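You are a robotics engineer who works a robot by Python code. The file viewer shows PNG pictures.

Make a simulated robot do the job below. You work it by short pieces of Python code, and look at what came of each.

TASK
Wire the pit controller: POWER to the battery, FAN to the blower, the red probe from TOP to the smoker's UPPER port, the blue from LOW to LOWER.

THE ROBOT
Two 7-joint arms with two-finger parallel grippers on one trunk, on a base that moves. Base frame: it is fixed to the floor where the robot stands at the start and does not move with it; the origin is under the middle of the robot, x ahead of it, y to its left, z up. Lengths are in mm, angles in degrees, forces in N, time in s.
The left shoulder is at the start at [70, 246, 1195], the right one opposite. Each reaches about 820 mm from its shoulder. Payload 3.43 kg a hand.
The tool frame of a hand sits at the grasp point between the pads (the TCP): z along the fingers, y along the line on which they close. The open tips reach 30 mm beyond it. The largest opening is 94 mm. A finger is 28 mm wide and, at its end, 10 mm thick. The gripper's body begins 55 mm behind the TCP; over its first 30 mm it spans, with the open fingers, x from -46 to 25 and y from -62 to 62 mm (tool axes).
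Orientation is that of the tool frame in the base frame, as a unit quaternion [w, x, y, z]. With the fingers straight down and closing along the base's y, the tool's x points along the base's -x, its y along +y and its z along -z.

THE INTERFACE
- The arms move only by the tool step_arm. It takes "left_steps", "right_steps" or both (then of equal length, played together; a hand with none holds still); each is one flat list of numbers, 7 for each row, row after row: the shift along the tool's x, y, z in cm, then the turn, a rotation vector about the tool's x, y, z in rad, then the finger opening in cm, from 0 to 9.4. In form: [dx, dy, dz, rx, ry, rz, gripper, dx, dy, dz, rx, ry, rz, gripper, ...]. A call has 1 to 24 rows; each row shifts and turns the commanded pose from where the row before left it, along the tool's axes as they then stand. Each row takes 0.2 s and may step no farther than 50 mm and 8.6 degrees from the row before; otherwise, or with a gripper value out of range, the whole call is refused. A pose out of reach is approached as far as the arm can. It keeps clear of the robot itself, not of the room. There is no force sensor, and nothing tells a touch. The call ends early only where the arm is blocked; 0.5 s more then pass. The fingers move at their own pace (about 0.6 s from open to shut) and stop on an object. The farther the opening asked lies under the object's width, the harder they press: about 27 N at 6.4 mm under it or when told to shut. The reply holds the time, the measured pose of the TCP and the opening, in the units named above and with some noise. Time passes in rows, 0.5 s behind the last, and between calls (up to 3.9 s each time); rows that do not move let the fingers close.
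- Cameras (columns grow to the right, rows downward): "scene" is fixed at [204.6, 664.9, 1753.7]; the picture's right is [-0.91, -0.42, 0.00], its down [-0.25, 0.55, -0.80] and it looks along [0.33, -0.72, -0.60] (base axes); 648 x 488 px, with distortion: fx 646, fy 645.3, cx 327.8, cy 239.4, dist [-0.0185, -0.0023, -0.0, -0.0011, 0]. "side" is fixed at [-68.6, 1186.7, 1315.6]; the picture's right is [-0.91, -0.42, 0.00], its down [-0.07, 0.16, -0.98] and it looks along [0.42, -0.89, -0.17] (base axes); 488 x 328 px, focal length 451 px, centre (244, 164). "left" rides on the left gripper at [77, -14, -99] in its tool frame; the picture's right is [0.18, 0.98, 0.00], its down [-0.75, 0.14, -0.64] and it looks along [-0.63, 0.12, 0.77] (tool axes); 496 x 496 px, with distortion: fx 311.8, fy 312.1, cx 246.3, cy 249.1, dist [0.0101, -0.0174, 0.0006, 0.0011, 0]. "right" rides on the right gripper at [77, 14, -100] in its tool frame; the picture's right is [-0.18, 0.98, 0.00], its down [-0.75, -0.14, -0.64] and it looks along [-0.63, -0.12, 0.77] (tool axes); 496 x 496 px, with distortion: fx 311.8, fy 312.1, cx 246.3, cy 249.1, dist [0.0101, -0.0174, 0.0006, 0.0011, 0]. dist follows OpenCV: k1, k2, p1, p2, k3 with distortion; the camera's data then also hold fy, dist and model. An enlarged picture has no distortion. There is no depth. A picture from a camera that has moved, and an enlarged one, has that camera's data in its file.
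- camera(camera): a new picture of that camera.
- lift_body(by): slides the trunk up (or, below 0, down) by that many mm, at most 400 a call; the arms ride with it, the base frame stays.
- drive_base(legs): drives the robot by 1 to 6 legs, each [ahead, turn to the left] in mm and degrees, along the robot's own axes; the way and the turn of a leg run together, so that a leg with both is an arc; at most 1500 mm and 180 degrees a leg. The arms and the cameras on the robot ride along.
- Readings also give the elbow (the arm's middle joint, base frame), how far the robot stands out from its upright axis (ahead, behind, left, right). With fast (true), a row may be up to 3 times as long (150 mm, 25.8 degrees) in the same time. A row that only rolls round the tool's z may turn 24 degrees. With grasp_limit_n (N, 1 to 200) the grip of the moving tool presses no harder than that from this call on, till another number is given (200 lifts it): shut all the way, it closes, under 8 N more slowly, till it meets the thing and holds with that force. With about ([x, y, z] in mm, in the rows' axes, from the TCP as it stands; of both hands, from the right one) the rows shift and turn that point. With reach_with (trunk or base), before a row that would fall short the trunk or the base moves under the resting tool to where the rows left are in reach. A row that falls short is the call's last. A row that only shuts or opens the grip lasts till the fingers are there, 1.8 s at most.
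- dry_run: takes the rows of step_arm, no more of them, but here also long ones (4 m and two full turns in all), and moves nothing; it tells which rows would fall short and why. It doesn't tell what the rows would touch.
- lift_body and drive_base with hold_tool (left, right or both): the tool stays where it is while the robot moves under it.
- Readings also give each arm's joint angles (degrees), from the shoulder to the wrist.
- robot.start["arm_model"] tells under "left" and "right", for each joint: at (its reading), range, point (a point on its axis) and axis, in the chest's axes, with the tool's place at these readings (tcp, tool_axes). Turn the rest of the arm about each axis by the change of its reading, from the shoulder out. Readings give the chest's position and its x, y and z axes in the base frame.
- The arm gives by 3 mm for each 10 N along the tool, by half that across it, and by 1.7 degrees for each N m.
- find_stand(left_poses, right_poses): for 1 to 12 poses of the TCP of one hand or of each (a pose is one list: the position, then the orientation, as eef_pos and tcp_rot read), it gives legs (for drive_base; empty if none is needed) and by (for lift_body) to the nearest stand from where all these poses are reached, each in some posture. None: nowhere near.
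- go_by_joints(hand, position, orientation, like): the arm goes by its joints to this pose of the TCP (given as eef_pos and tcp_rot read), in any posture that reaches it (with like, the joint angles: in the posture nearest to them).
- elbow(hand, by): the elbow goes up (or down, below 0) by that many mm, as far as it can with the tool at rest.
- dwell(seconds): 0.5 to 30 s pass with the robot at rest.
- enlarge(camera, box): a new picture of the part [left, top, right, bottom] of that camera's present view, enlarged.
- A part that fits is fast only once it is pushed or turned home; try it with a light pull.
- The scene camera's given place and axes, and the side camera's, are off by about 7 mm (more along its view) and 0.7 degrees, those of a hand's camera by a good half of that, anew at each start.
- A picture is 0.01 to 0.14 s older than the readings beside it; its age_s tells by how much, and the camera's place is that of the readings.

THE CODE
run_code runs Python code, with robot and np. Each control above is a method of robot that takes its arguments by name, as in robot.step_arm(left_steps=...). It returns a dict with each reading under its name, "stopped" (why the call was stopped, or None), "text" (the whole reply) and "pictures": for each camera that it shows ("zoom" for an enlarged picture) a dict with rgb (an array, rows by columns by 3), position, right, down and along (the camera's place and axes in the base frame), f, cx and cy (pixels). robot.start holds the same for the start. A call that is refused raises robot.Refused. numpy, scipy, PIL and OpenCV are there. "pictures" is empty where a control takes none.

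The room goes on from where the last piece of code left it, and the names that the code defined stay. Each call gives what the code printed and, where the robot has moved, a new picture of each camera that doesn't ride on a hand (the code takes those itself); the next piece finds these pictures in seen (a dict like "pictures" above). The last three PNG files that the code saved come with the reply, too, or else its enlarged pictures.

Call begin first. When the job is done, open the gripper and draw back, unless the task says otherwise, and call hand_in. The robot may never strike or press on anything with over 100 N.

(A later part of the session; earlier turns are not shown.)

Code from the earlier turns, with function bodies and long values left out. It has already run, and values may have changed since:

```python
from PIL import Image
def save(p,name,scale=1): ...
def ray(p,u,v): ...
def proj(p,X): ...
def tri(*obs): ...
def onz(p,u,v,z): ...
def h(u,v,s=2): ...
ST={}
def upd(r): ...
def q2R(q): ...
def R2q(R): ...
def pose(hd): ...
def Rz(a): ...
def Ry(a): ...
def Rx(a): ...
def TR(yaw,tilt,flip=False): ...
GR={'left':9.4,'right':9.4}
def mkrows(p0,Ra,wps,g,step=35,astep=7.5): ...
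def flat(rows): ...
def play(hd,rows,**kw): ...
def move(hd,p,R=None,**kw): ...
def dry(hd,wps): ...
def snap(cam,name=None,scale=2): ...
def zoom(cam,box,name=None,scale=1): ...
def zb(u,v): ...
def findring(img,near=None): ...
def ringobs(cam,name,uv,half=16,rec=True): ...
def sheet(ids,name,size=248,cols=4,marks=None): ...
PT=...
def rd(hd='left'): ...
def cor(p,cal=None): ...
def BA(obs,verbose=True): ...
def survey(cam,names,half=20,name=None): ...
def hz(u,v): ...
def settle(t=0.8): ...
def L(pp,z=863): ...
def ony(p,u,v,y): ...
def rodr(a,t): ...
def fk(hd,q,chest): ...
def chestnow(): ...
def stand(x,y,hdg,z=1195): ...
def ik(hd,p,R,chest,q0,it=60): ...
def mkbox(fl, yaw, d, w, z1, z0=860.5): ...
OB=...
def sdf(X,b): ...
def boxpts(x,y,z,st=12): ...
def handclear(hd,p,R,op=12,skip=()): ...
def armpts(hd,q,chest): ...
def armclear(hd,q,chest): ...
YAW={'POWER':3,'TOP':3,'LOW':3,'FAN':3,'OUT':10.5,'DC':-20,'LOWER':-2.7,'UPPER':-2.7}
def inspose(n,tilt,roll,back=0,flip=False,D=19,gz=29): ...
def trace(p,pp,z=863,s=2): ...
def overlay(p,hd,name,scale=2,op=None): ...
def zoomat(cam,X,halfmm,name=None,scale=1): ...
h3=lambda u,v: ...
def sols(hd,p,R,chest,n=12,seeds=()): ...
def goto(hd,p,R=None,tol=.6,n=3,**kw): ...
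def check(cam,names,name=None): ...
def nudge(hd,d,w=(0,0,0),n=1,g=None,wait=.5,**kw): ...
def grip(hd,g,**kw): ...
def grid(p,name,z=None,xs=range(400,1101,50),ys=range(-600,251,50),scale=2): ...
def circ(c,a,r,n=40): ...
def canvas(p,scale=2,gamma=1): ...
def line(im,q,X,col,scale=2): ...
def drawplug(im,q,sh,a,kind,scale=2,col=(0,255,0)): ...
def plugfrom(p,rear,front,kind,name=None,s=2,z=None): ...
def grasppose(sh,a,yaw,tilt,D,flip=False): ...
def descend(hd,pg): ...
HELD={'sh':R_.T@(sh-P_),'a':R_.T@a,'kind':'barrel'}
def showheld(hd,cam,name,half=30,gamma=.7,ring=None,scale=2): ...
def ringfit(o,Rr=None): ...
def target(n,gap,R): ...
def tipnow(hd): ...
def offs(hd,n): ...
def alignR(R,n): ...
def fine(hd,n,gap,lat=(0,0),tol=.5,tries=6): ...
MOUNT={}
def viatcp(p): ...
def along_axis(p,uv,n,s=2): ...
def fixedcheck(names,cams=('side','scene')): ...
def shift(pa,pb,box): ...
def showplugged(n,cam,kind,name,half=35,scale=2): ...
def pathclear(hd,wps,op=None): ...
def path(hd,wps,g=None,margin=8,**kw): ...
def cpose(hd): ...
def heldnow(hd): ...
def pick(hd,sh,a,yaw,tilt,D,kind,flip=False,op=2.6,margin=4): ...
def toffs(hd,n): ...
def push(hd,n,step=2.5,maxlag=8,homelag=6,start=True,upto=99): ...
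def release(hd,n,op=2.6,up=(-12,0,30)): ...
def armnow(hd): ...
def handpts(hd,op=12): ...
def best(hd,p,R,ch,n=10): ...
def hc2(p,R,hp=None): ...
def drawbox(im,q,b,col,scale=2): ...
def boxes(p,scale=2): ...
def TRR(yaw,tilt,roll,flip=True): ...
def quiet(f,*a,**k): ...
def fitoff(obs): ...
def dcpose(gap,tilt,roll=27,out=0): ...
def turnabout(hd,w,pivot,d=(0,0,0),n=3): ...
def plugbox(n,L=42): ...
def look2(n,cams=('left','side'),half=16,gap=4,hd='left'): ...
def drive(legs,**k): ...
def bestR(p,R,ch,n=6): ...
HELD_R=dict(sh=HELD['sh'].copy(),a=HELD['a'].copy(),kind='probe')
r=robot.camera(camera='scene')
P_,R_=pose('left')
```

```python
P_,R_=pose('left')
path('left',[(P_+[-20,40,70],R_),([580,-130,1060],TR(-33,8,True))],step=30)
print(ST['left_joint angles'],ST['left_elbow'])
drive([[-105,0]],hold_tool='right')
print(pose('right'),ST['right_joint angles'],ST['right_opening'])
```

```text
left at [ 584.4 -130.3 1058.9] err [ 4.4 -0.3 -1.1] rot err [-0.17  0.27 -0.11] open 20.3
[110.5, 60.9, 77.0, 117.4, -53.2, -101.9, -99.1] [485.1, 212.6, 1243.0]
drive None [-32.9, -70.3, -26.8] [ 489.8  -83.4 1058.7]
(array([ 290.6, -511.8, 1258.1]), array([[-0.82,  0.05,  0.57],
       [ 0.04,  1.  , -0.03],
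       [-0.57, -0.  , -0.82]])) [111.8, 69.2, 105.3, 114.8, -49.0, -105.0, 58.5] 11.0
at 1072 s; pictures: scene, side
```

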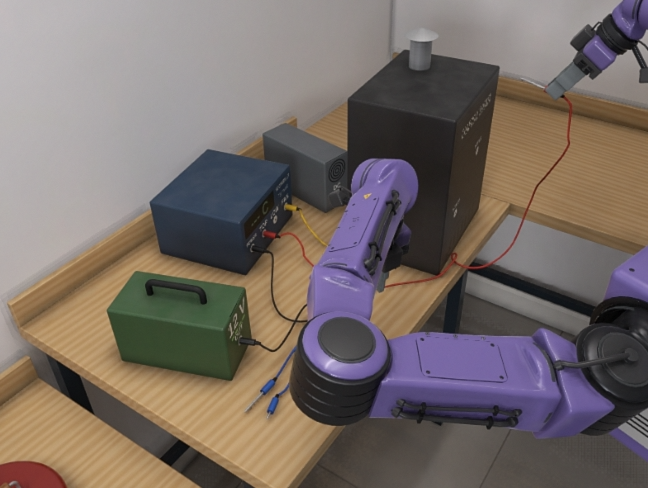

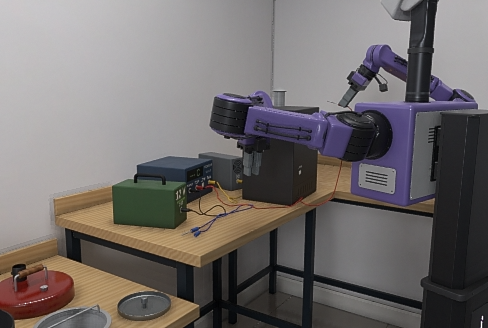

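```python
HELD.update(HELD_R) if 'HELD_R' in globals() else None
print(HELD)
print([ (j['range']) for j in robot.start['arm_model']['left']['joints']] if 'joints' in robot.start['arm_model']['left'] else robot.start['arm_model']['left'])
RU=alignR(inspose('UPPER',21,0,D=17.5)[1],'UPPER'); print(RU)
for gap in (25,4,-50):
    t=target('UPPER',gap,RU); print(gap,t,hc2(t,RU,handpts('right',11)))
dry('right',[(target('UPPER',25,RU)+[0,0,0],RU),(target('UPPER',-52,RU),RU)])
```

```text
{'sh': array([-16.9 ,  -4.1 ,  35.19]), 'a': array([-0.93,  0.  ,  0.36]), 'kind': 'probe'}
{'at': [155.85, -1.98, 44.61, 81.95, 13.05, -95.14, 74.05], 'range': [[-66.0, 170.0], [-23.0, 147.0], [-147.0, 147.0], [2.0, 144.0], [-164.0, 164.0], [-164.0, 164.0], [-172.0, 172.0]], 'point': [[69.9, 177.3, 0.0], [69.9, 246.5, 0.0], [105.4, 243.5, 79.2], [207.2, 215.7, 254.8], [290.5, 142.7, 263.3], [447.6, -16.4, 221.9], [447.6, -16.5, 166.9]], 'axis': [[0.0, -1.0, 0.0002], [-0.9125, 0.0001, 0.4091], [-0.4089, 0.0344, -0.912], [0.6509, 0.7114, -0.265], [-0.6906, 0.6998, 0.1824], [-0.8329, -0.2376, 0.4999], [-0.0005, 0.0004, 1.0]], 'slides': [False, False, False, False, False, False, False], 'tcp': [447.7, -16.5, 31.9], 'tool_axes': [[-1.0, 0.0002, -0.0005], [0.0002, 1.0, -0.0004], [0.0005, -0.0004, -1.0]]}
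[[-0.93  0.05  0.36]
 [ 0.05  1.   -0.02]
 [-0.36 -0.   -0.93]]
25 [ 329.92 -530.95 1098.61] {'finger': (79.2, 'smoker'), 'body': (81.2, 'smoker'), 'neck': (109.1, 'smoker'), 'cam': (185.4, 'smoker'), 'wrist': (129.9, 'smoker')}
4 [ 350.89 -532.01 1098.61] {'finger': (58.2, 'smoker'), 'body': (60.2, 'smoker'), 'neck': (88.1, 'smoker'), 'cam': (164.4, 'smoker'), 'wrist': (109.9, 'smoker')}
-50 [ 404.82 -534.74 1098.61] {'finger': (4.2, 'smoker'), 'body': (6.2, 'smoker'), 'neck': (34.1, 'smoker'), 'cam': (110.4, 'smoker'), 'wrist': (60.6, 'smoker')}
every row is in reach
at 1072 s; pictures: scene, side
```

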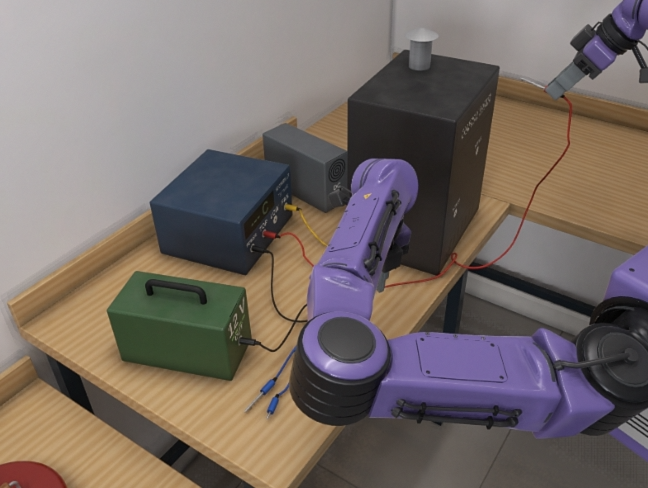

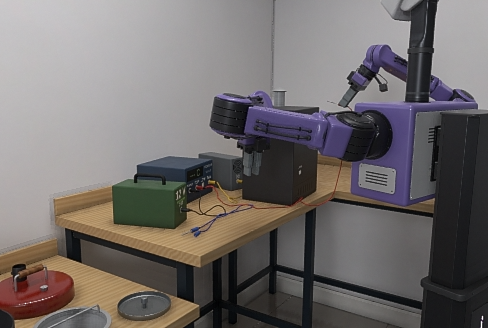

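```python
t=target('UPPER',25,RU)
path('right',[(t+[-35,0,60],RU)],step=25)
goto('right',t,RU,step=20)
print(toffs('right','UPPER'),offs('right','UPPER'))
ch=chestnow()
def viewpose(X,dist,yaw,tilt,hd='left'):
    R=TR(yaw,tilt); c,M=MOUNT[hd]; al=(R@M)[:,2]
    return X-al*dist-R@c,R
for yaw in(-40,-55,-70):
  for tilt in (20,35,50):
    p_,R_=viewpose(PT['UPPER'],290,yaw,tilt)
    s=sols('left',p_,R_,ch,8)
    print(yaw,tilt,p_,min(hc2(p_,R_,handpts('left',20)).values()),s[:1])
```

```text
right at [ 294.4 -530.  1158.4] err [-0.52  0.95 -0.21] rot err [-0.02 -0.15 -0.13] open 11.0
right at [ 330.4 -529.7 1098.4] err [ 0.48  1.25 -0.21] rot [ 0.39 -0.27  0.18] open 11.0 q [ 99.  65.  93. 111. -62. -95.  51.]
[-24.45   1.7    0.11] [-25.46   2.28   0.82]
-40 20 [ 312.11 -463.82 1151.69] (88.9, 'smoker') [(7, (144.2, 'smoker'), [114.0, -16.0, 86.0, 61.0, -51.0, -101.0, 95.0])]
-40 35 [ 300.01 -453.67 1112.26] (102.0, 'smoker') [(11, (166.5, 'smoker'), [119.0, -12.0, 78.0, 82.0, -70.0, -84.0, 108.0])]
-40 50 [ 296.13 -450.41 1070.09] (103.3, 'smoker') [(14, (172.2, 'smoker'), [100.0, -9.0, 83.0, 92.0, 19.0, 98.0, -115.0])]
-55 20 [ 336.02 -435.11 1151.69] (57.7, 'smoker') [(18, (116.4, 'smoker'), [115.0, -5.0, 85.0, 72.0, -52.0, -93.0, 78.0])]
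-55 35 [ 326.96 -422.17 1112.26] (77.2, 'smoker') [(26, (125.1, 'smoker'), [110.0, 3.0, 85.0, 93.0, -80.0, -82.0, 91.0])]
-55 50 [ 324.06 -418.02 1070.09] (79.2, 'smoker') [(29, (149.3, 'smoker'), [77.0, 6.0, 100.0, 105.0, -117.0, -98.0, 97.0])]
-70 20 [ 366.55 -413.57 1151.69] (22.5, 'smoker') [(25, (84.9, 'smoker'), [108.0, 2.0, 91.0, 76.0, -55.0, -95.0, 60.0])]
-70 35 [ 361.15 -398.72 1112.26] (34.9, 'smoker') [(36, (76.5, 'smoker'), [111.0, 13.0, 82.0, 97.0, -77.0, -68.0, 66.0])]
-70 50 [ 359.42 -393.97 1070.09] (43.1, 'smoker') [(34, (101.1, 'smoker'), [80.0, 20.0, 99.0, 110.0, -114.0, -75.0, 73.0])]
at 1079 s; pictures: scene, side
```

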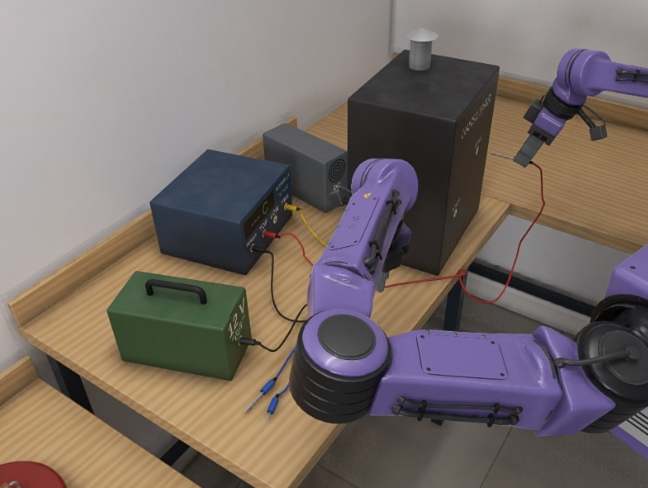

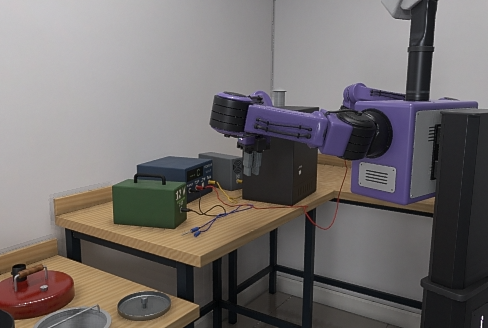

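```python
def viewpose(X,dist,yaw,tilt,hd='left',up=24):
    R=TR(yaw,tilt); c,M=MOUNT[hd]; C=R@M; al=C[:,2]*np.cos(np.radians(up))-C[:,1]*np.sin(np.radians(up))
    return X-al*dist-R@c,R
for yaw,tilt,dist in((-60,25,260),(-60,15,260),(-55,25,280),(-65,20,260)):
    p_,R_=viewpose(PT['UPPER'],dist,yaw,tilt)
    s=sols('left',p_,R_,ch,8)
    print(yaw,tilt,p_,'cam',p_+R_@MOUNT['left'][0],min(hc2(p_,R_,handpts('left',20)).values()),s[:1])
pv,Rv=viewpose(PT['UPPER'],270,-58,20)
P_,R_=pose('left'); print(P_,np.degrees(np.arctan2(R_[1,0],R_[0,0])),ST['left_joint angles'])
wps=[([470,-120,1080],TR(-60,0,True)),([460,-130,1080],TR(30,0)@np.eye(3)),([420,-180,1080],TR(-58,10)),([330,-300,1070],Rv),(pv,Rv)]
print(pv,pathclear('left',wps)); dry('left',wps[:2]); dry('left',wps[:3])
```

```text
-60 25 [ 405.95 -489.41 1211.7 ] cam [ 337.21 -400.35 1269.  ] (-1.4, 'smoker') [(4, (119.5, 'smoker'), [118.0, -19.0, 79.0, 36.0, -40.0, -91.0, 50.0])]
-60 15 [ 418.52 -511.18 1219.58] cam [ 355.6  -432.2  1295.37] (-12.9, 'smoker') []
-55 25 [ 393.33 -481.89 1226.85] cam [ 317.09 -399.16 1284.15] (10.8, 'smoker') [(5, (141.2, 'smoker'), [118.0, -18.0, 85.0, 40.0, -46.0, -96.0, 60.0])]
-65 20 [ 415.72 -498.47 1216.19] cam [ 357.3  -408.67 1282.99] (-9.8, 'smoker') []
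[ 489.7  -83.3 1058.8] -33.30305593982529 [110.7, 60.8, 76.2, 117.4, -53.7, -101.3, -99.4]
[ 407.25 -496.23 1224.3 ] {'finger': (-2.4, 'smoker'), 'body': (15.7, 'smoker'), 'neck': (66.8, 'smoker'), 'cam': (110.9, 'smoker'), 'wrist': (99.4, 'smoker')}
every row is in reach
left hand would fall short: row 3 (row 3: joint 6, 7 at its end (1 is at the shoulder); short by 58.0 mm and 82.0 degrees; another posture of the arm reaches the last pose; with reach_with the robot looks for a place from which the rows are in reach)
at 1079 s; pictures: scene, side
```

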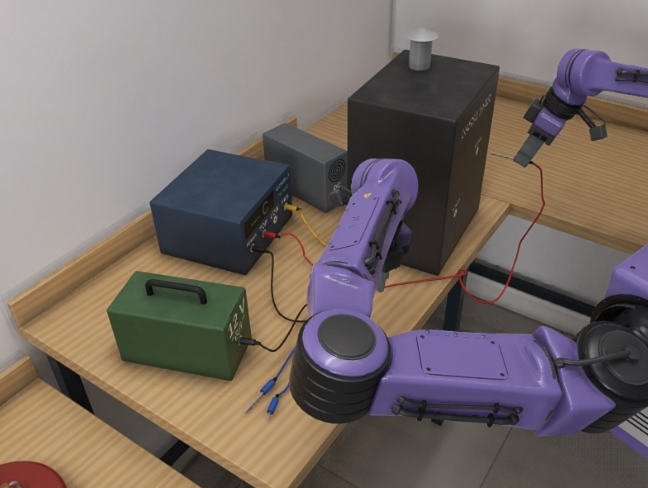

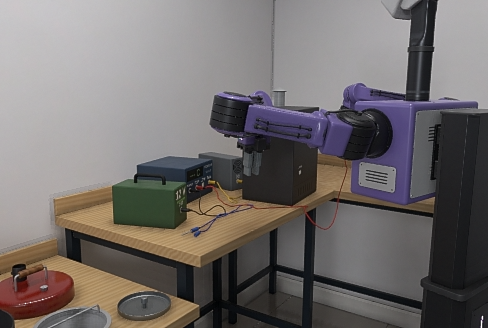

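```python
for yaw,tilt,dist in((-60,50,290),(-55,55,290),(-55,60,300),(-50,50,300)):
    p_,R_=viewpose(PT['UPPER'],dist,yaw,tilt,up=20)
    s=sols('left',p_,R_,ch,8)
    print(yaw,tilt,p_,'cam',p_+R_@MOUNT['left'][0],min(hc2(p_,R_,handpts('left',20)).values()),s[:2])
pv,Rv=viewpose(PT['UPPER'],310,-58,55,up=20)
wps=[([470,-120,1080],TR(-180,0)),([450,-130,1080],TR(-120,5)),([400,-200,1080],TR(-58,25)),([310,-320,1090],Rv),(pv,Rv)]
print(pv,pathclear('left',wps)); dry('left',wps)
```

```text
-60 50 [ 357.39 -415.42 1168.1 ] cam [ 281.77 -314.43 1172.91] (47.3, 'smoker') [(36, (125.9, 'smoker'), [110.0, 13.0, 88.0, 102.0, -95.0, -74.0, 88.0]), (36, (125.9, 'smoker'), [106.0, 13.0, 91.0, 102.0, -96.0, -77.0, 88.0])]
-55 55 [ 342.31 -416.08 1155.01] cam [ 258.21 -322.12 1148.89] (60.6, 'smoker') [(33, (157.3, 'smoker'), [108.0, 10.0, 87.0, 105.0, 30.0, 80.0, -123.0]), (33, (157.8, 'smoker'), [114.0, 10.0, 82.0, 105.0, 36.0, 75.0, -118.0])]
-55 60 [ 332.35 -402.95 1143.09] cam [ 248.83 -309.82 1126.08] (71.0, 'smoker') [(32, (165.5, 'smoker'), [101.0, 12.0, 89.0, 112.0, -114.0, -86.0, 108.0]), (32, (165.4, 'smoker'), [101.0, 12.0, 89.0, 112.0, -114.0, -86.0, 108.0])]
-50 50 [ 330.37 -423.7  1171.58] cam [ 238.36 -337.38 1176.39] (71.6, 'smoker') [(26, (165.6, 'smoker'), [124.0, 3.0, 79.0, 99.0, -88.0, -75.0, 105.0]), (25, (161.3, 'smoker'), [89.0, 2.0, 107.0, 99.0, -101.0, -108.0, 102.0])]
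[ 337.68 -395.85 1160.32] {'finger': (66.9, 'smoker'), 'body': (78.2, 'smoker'), 'neck': (130.3, 'smoker'), 'cam': (185.8, 'smoker'), 'wrist': (165.0, 'smoker')}
every row is in reach
at 1079 s; pictures: scene, side
```

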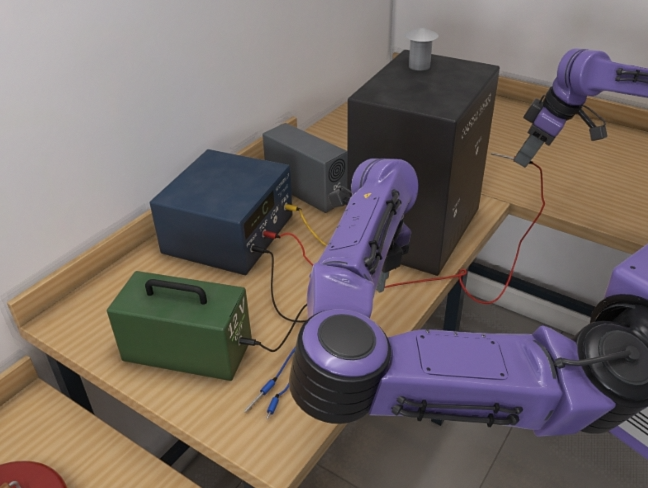

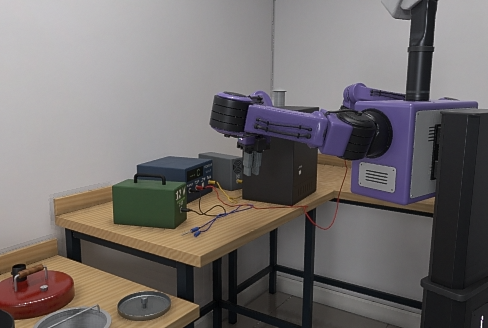

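```python
path('left',wps[:3],step=35,astep=8)
print(ST['left_joint angles'],armnow('left'))
path('left',wps[3:],step=25,astep=6)
settle(.5); print(ST['left_joint angles'],armnow('left'))
p=snap('left','left.png',2)
look2('UPPER',cams=('left','right'),half=45,gap=25,hd='right')
```

```text
left at [ 399.4 -199.3 1081. ] err [-0.6  0.7  1. ] rot err [-0.07  0.08 -0.09] open 20.3
[138.5, 38.9, 53.0, 127.4, -65.9, -58.5, 65.7] (181.3, 'smoker')
left at [ 338.9 -397.1 1160.6] err [ 1.22 -1.25  0.28] rot err [ 0.21 -0.12  0.01] open 20.3
[135.4, 8.3, 66.2, 110.6, -99.7, -53.0, 105.9] (155.3, 'smoker')
left ring px [702. 583.] tip px [505. 500.] px/mm 10.4
right ring px [530. 603.] tip px [519. 498.] px/mm 10.0
at 1088 s; pictures: scene, side, left.png, left_z.png, right_z.png
```

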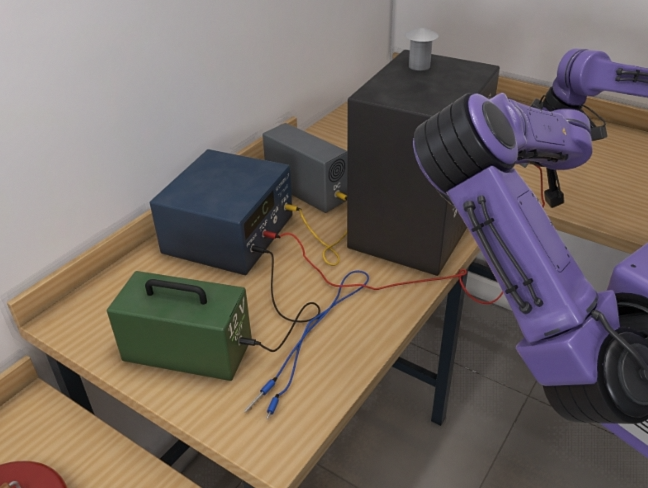

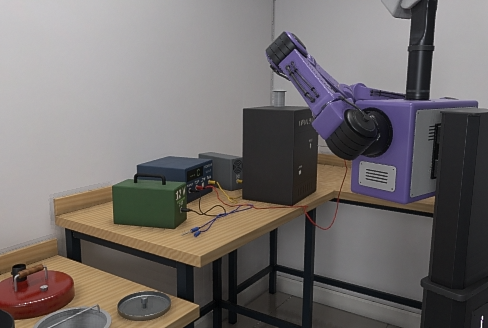

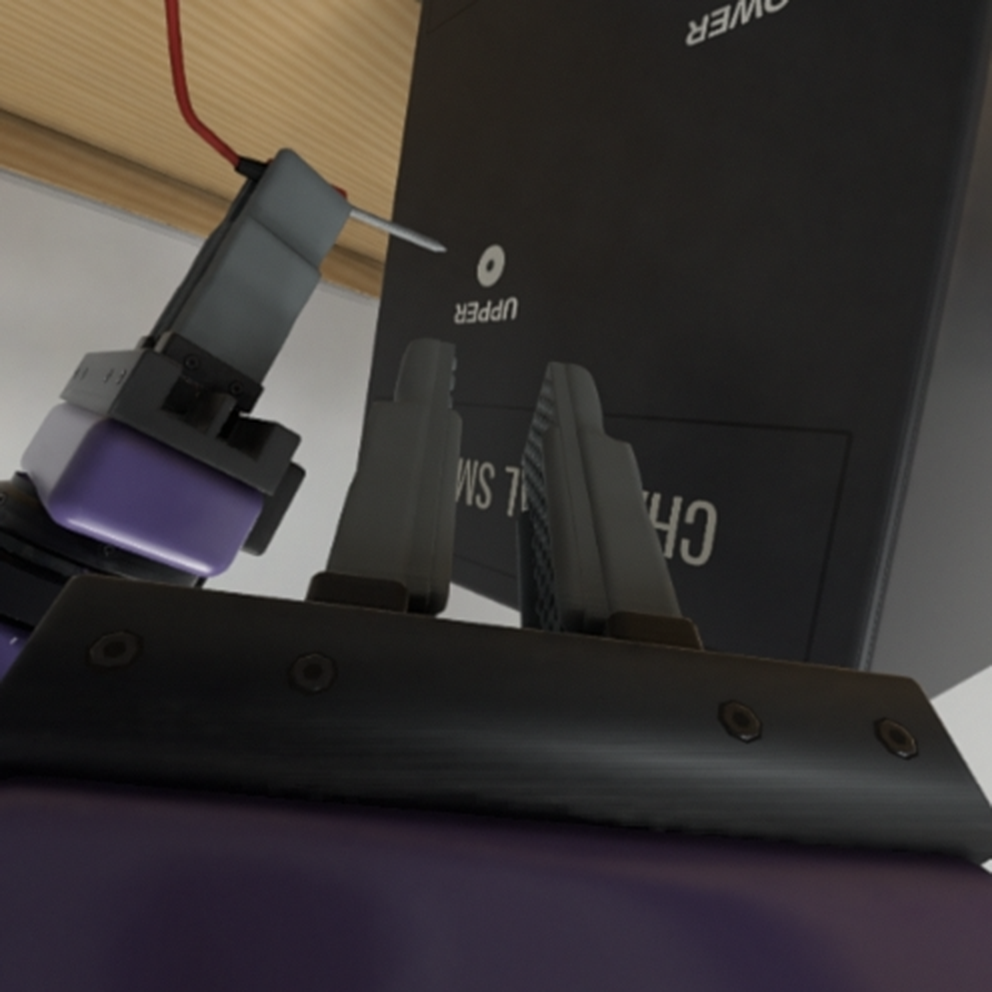

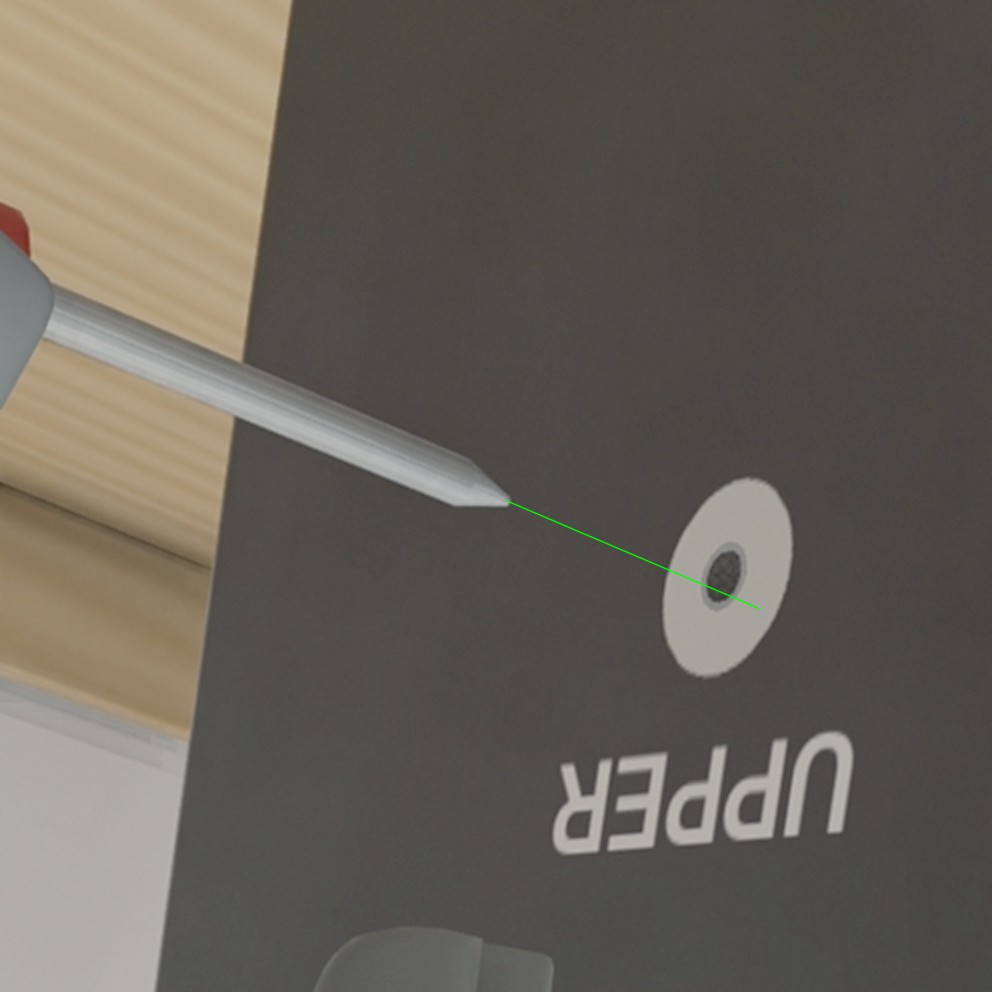

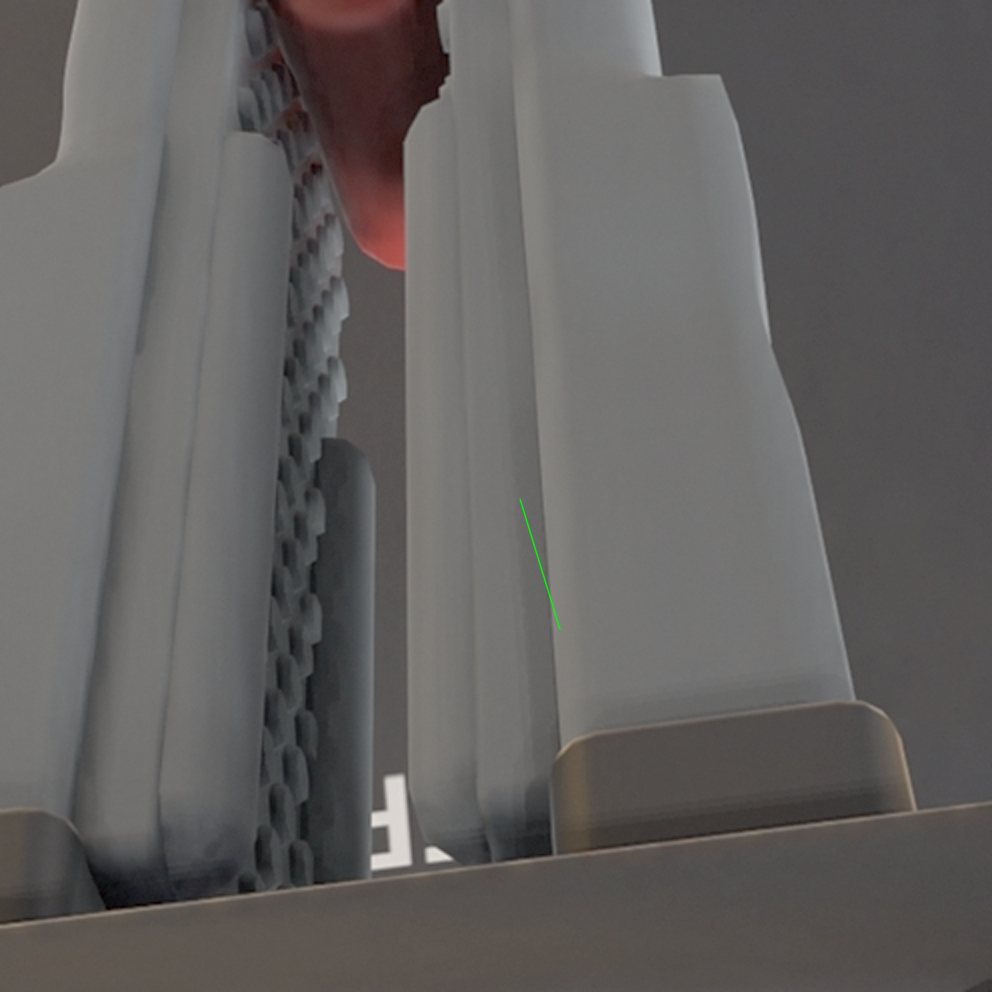

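```python
ar=Rz(YAW['UPPER'])
nudge('right',ar@[18,-0.5,-1],n=3)
print(toffs('right','UPPER'),offs('right','UPPER'))
zA=zoomat('left',PT['UPPER']-4*ar[:,0],16); Image.fromarray(canvas(zA,2,.8)).save('a.png')
pv2,Rv2=viewpose(PT['UPPER'],300,-80,55,up=20); print(pv2,pathclear('left',[(pv2,Rv2)]))
pv2=pv2+[-25,0,0]
print(pathclear('left',[(pv2,Rv2)])); dry('left',[(pv2,Rv2)])
```

```text
[-8.56  0.44 -0.18] [-8.01  2.2   0.06]
[ 401.02 -379.98 1157.66] {'finger': (12.7, 'smoker'), 'body': (18.1, 'smoker'), 'neck': (68.1, 'smoker'), 'cam': (121.9, 'smoker'), 'wrist': (105.8, 'smoker')}
{'finger': (37.6, 'smoker'), 'body': (27.4, 'smoker'), 'neck': (81.9, 'smoker'), 'cam': (136.8, 'smoker'), 'wrist': (118.2, 'smoker')}
every row is in reach
at 1089 s; pictures: scene, side, a.png
```

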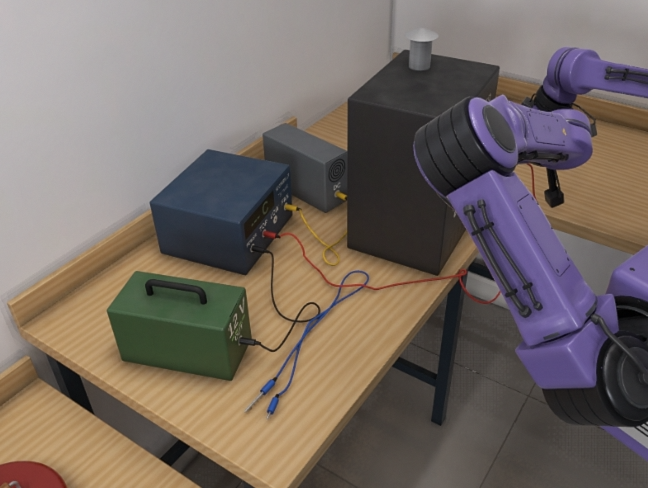

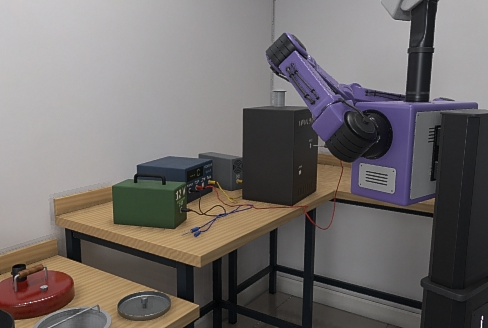

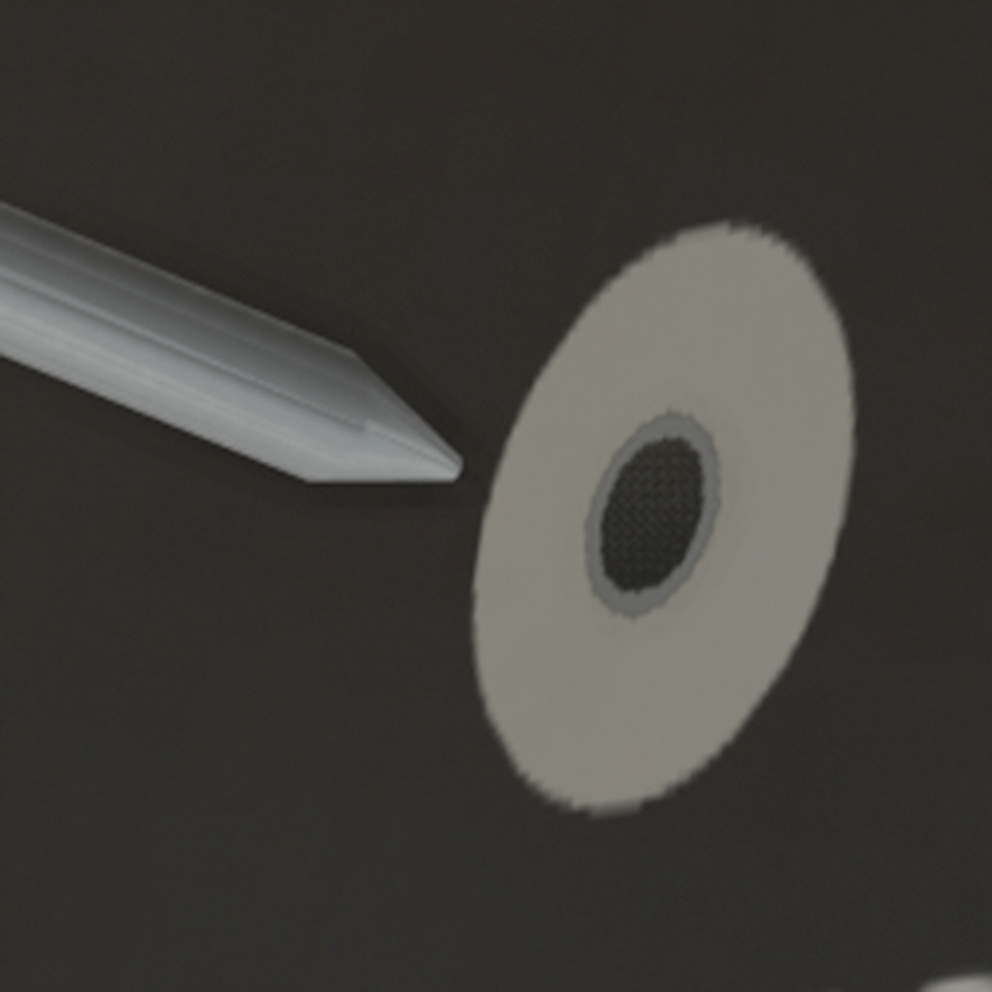

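```python
move('left',pv2,Rv2,step=20,astep=6); settle(.6)
zB=zoomat('left',PT['UPPER']-4*ar[:,0],16); Image.fromarray(canvas(zB,2,.8)).save('b.png')
zS=zoomat('side',PT['UPPER']-20*ar[:,0],70); Image.fromarray(canvas(zS,2,.8)).save('c.png')
print(armnow('left'))
```

```text
left at [ 375.1 -380.1 1156.7] err [-0.92 -0.12 -0.96] rot err [0.05 0.03 0.23] open 20.3
(104.6, 'smoker')
at 1091 s; pictures: scene, side, b.png, c.png
```

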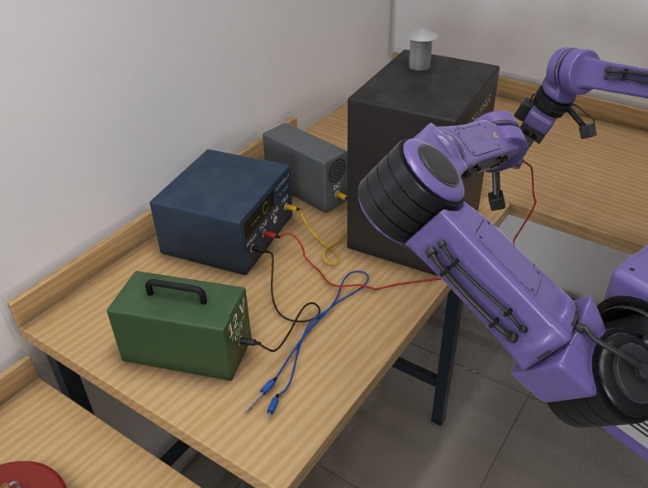

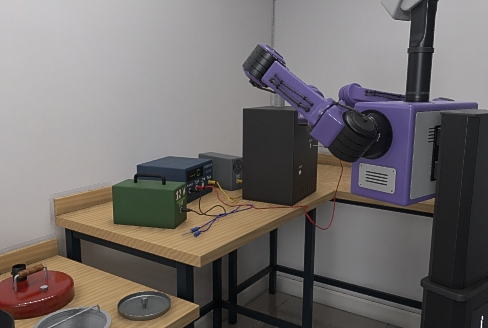

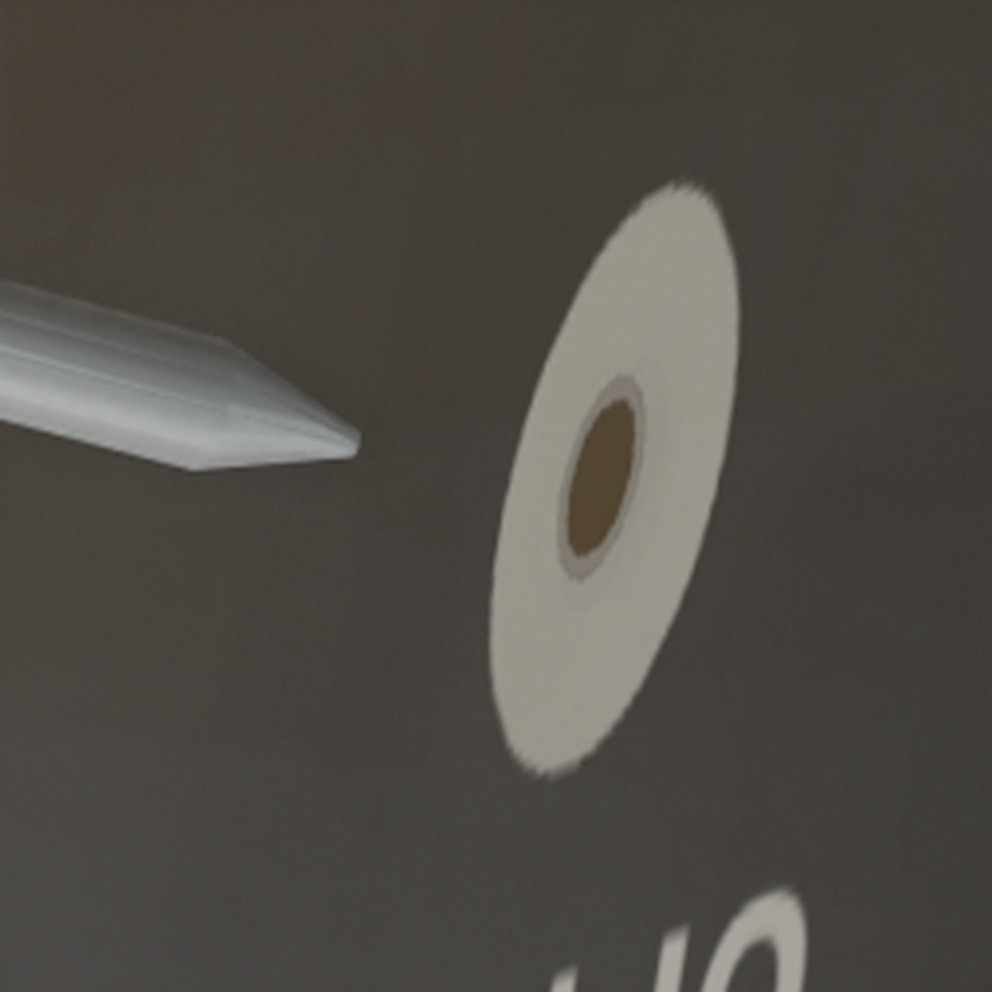

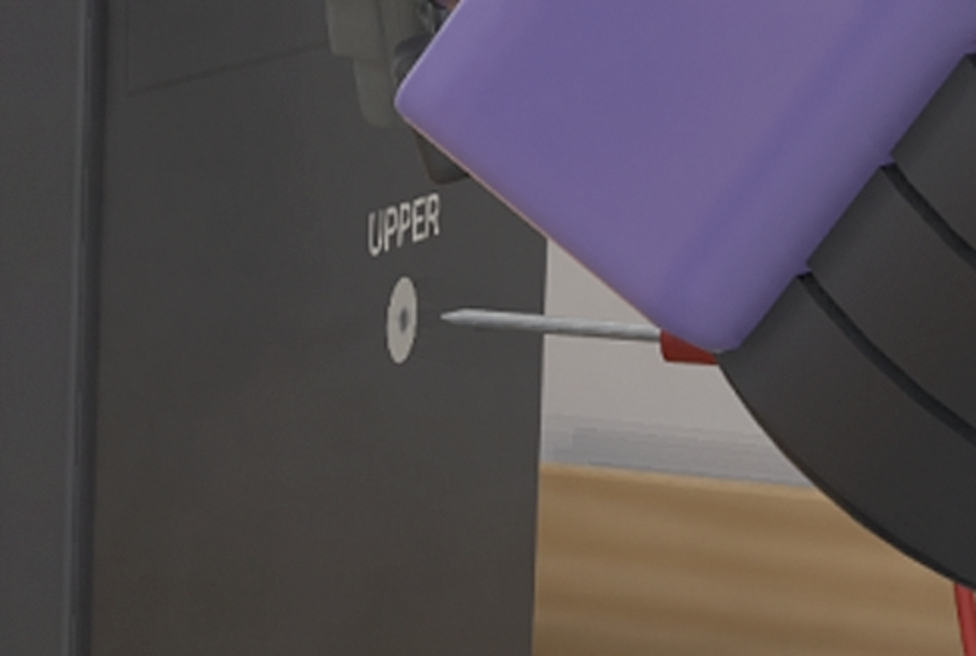

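```python
def rel(n,obs):
    """obs: list of (pic, tip uv, hole uv, weight) in 2x px; returns tip-hole in the socket frame"""
    A=[];b=[]
    for z,tu,hu,w in obs:
        q=cor(z); o,dh=ray(q,*h(*hu,2)); o,dt=ray(q,*h(*tu,2)); H=o+dh*((PT[n]-o)@dh)
        M=np.eye(3)-np.outer(dt,dt); A.append(w*M); b.append(w*M@(o-H))
    A=np.vstack(A); b=np.concatenate(b); x=np.linalg.lstsq(A,b,rcond=None)[0]
    print('tip-hole',x@Rz(YAW[n]),'res',np.round(A@x-b,2)); return x@Rz(YAW[n])
def axisdir(obs):
    N=[]
    for z,u1,u2 in obs:
        q=cor(z); n_=np.cross(ray(q,*h(*u1,2))[1],ray(q,*h(*u2,2))[1]); N.append(n_/np.linalg.norm(n_))
    return np.array(N)
rel('UPPER',[(zA,(460,470),(652,514),1),(zB,(358,444),(601,478),1)])
rel('UPPER',[(zA,(460,470),(652,514),1),(zB,(358,444),(601,478),1),(zS,(440,317),(404,320),.4)])
N=axisdir([(zA,(0,278),(460,470)),(zB,(0,350),(358,444)),(zS,(660,332),(440,317))])
print(N@Rz(YAW['UPPER'])); print(np.degrees(N@ar[:,0]), heldnow('right')[1]@ar)
```

```text
tip-hole [-8.8   1.02  1.38] res [-0.02  0.02 -0.1   0.02 -0.02  0.1 ]
tip-hole [-8.69  0.88  1.33] res [-0.02  0.02 -0.1   0.07 -0.01  0.1  -0.13 -0.04 -0.01]
[[ 0.   -0.34  0.94]
 [ 0.01 -0.28  0.96]
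 [ 0.   -0.14  0.99]]
[0.18 0.38 0.27] [1. 0. 0.]
at 1091 s; pictures: none, as the robot has not moved
```

```python
nudge('right',ar@[6.5,-0.9,-1.35],n=2)
print(toffs('right','UPPER'),offs('right','UPPER'))
zB=zoomat('left',PT['UPPER']-4*ar[:,0],16); Image.fromarray(canvas(zB,2,.8)).save('b.png')
```

```text
[-0.29 -0.4  -2.58] [-2.1   0.59 -1.13]
at 1093 s; pictures: scene, side, b.png
```

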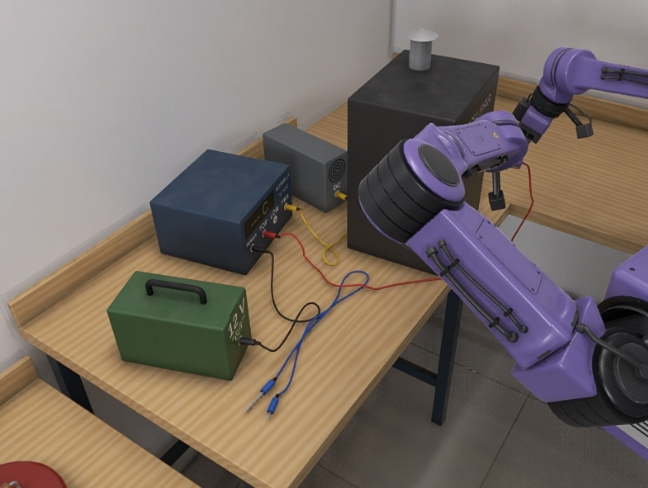

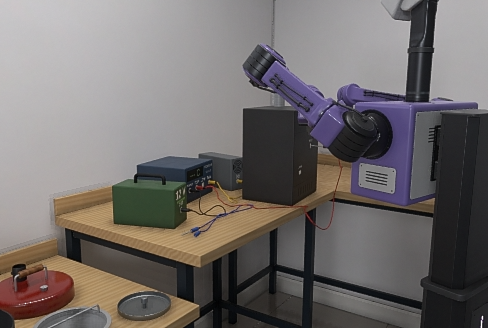

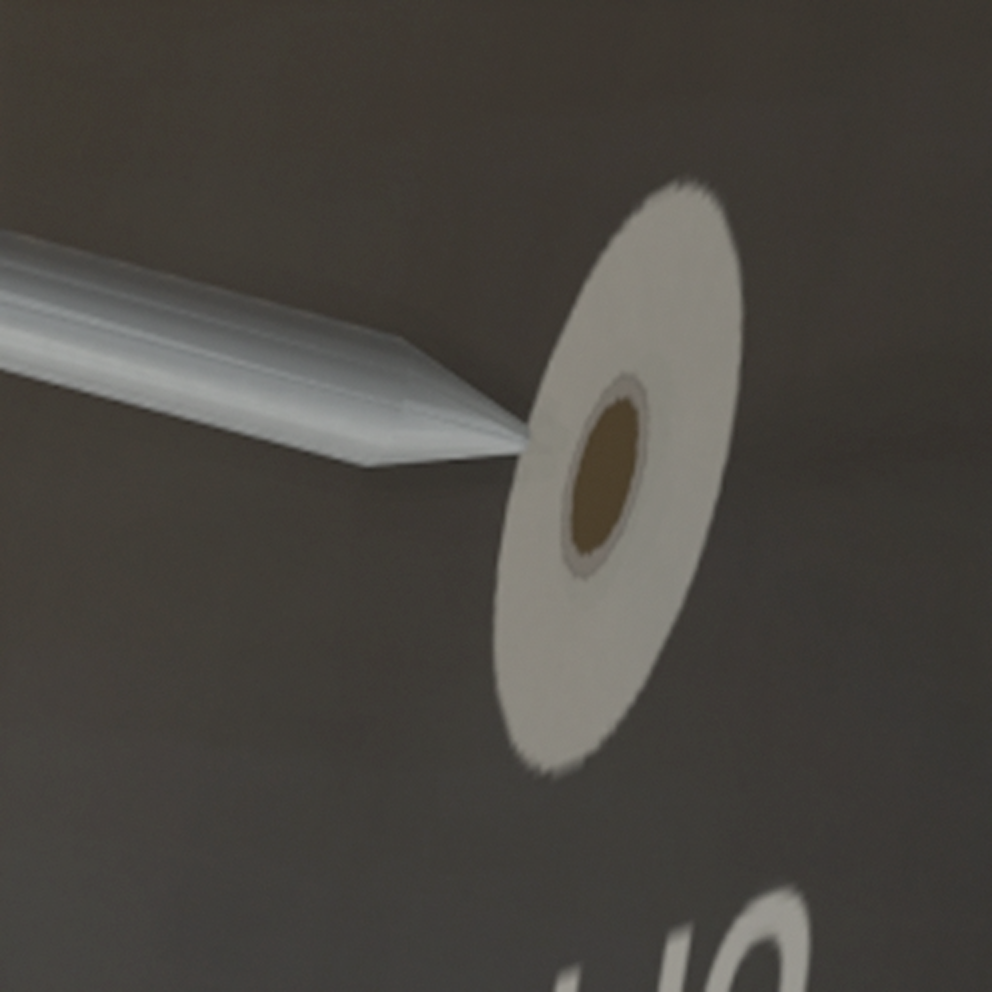

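```python
nudge('right',[0,0,.4])
push('right','UPPER',step=2.5,maxlag=4.5,homelag=4.5,upto=11)
zB=zoomat('left',PT['UPPER']-12*ar[:,0],30); Image.fromarray(canvas(zB,2,.8)).save('b.png')
```

```text
cmd 1.3 depth 1.4 lag -0.1 [ 0.77  1.12 -2.34] [ 1.97  2.35 -1.64] 11.0
cmd 3.8 depth 2.8 lag 1.0 [ 3.71  0.02 -1.34] [ 1.87  1.95 -0.01] 11.0
cmd 6.3 depth 6.6 lag -0.3 [ 7.72 -1.02 -2.36] [ 5.52 -1.06 -2.03] 11.0
cmd 8.8 depth 9.0 lag -0.2 [ 9.05  0.   -1.57] [ 8.89  0.34 -2.05] 11.0
cmd 11.3 depth 11.2 lag 0.2 [11.34 -1.   -2.46] [10.99  1.15 -1.48] 11.0
at 1100 s; pictures: scene, side, b.png
```

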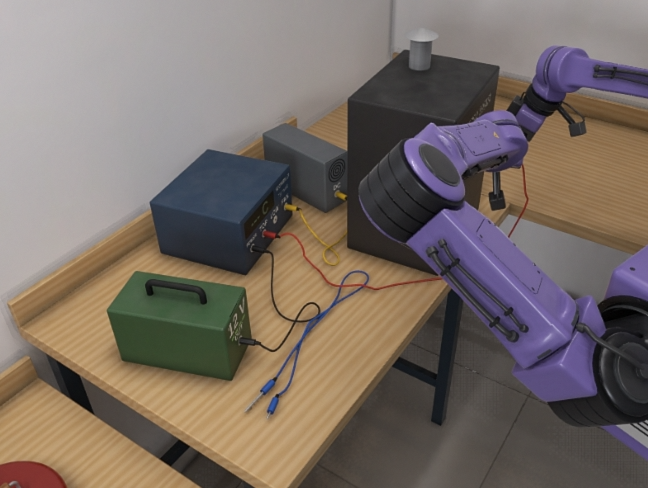

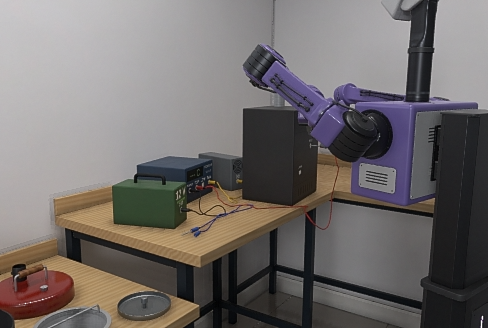

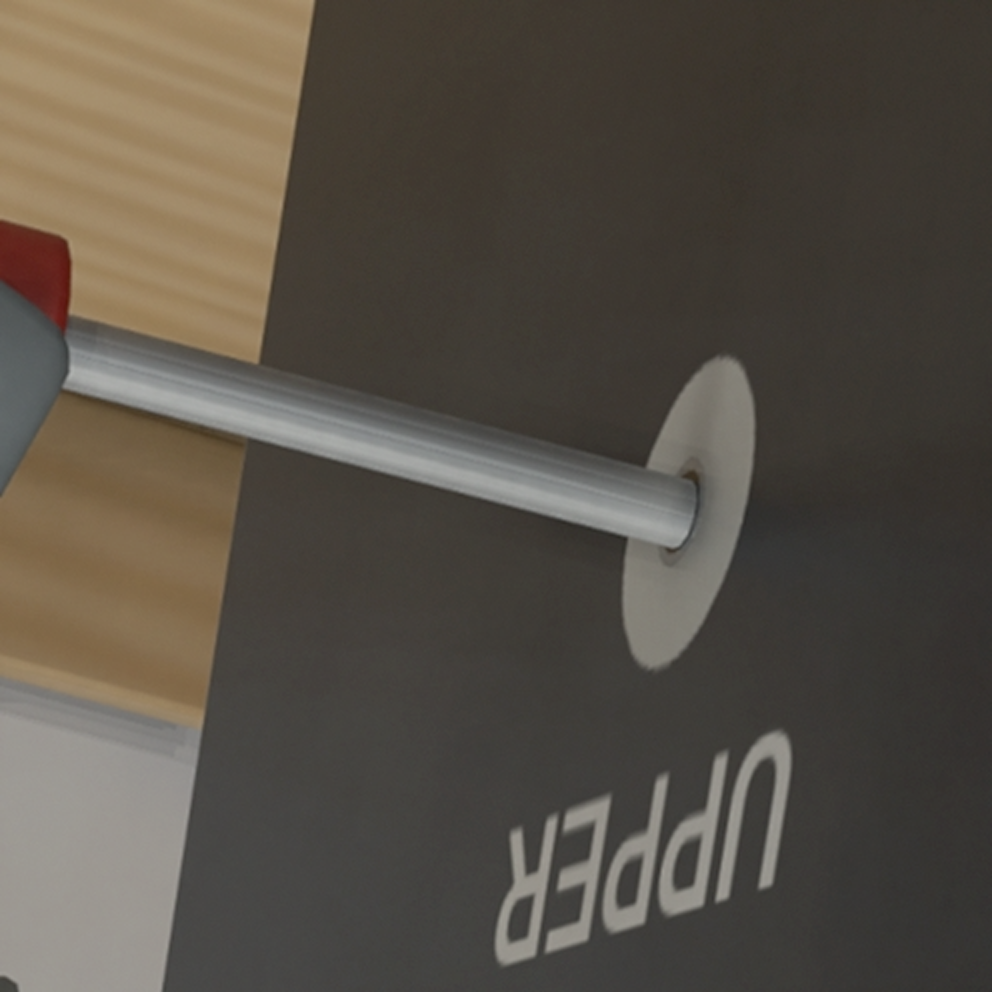

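```python
push('right','UPPER',step=3.5,maxlag=5,homelag=5,upto=38,start=False)
zB=zoomat('left',PT['UPPER']-12*ar[:,0],30); Image.fromarray(canvas(zB,2,.8)).save('b.png')
p=snap('left','left.png',2)
```

```text
cmd 14.8 depth 14.8 lag 0.0 [15.71 -0.27 -2.36] [13.88  0.01 -1.68] 11.0
cmd 18.3 depth 17.5 lag 0.8 [18.06 -1.26 -2.46] [17.    1.11 -3.62] 11.0
cmd 21.8 depth 20.8 lag 1.0 [20.76 -1.48 -2.77] [20.88 -0.25 -2.27] 11.0
cmd 25.3 depth 23.6 lag 1.7 [24.25 -2.11 -2.03] [22.94 -0.09 -1.13] 11.0
cmd 28.8 depth 28.1 lag 0.7 [28.38 -1.02 -1.62] [27.77  1.02 -1.58] 11.0
cmd 32.3 depth 29.4 lag 2.9 [30.25 -2.35 -2.03] [28.55 -0.07 -1.89] 11.0
cmd 35.8 depth 31.5 lag 4.3 [31.66 -1.85 -2.18] [31.4   0.13 -1.25] 11.0
cmd 39.3 depth 35.5 lag 3.8 [36.16 -2.38 -2.22] [34.91  0.14 -1.17] 11.0
cmd 42.8 depth 38.5 lag 4.3 [38.56 -2.26 -2.12] [38.5   0.59 -2.22] 11.0
at 1110 s; pictures: scene, side, b.png, left.png
```

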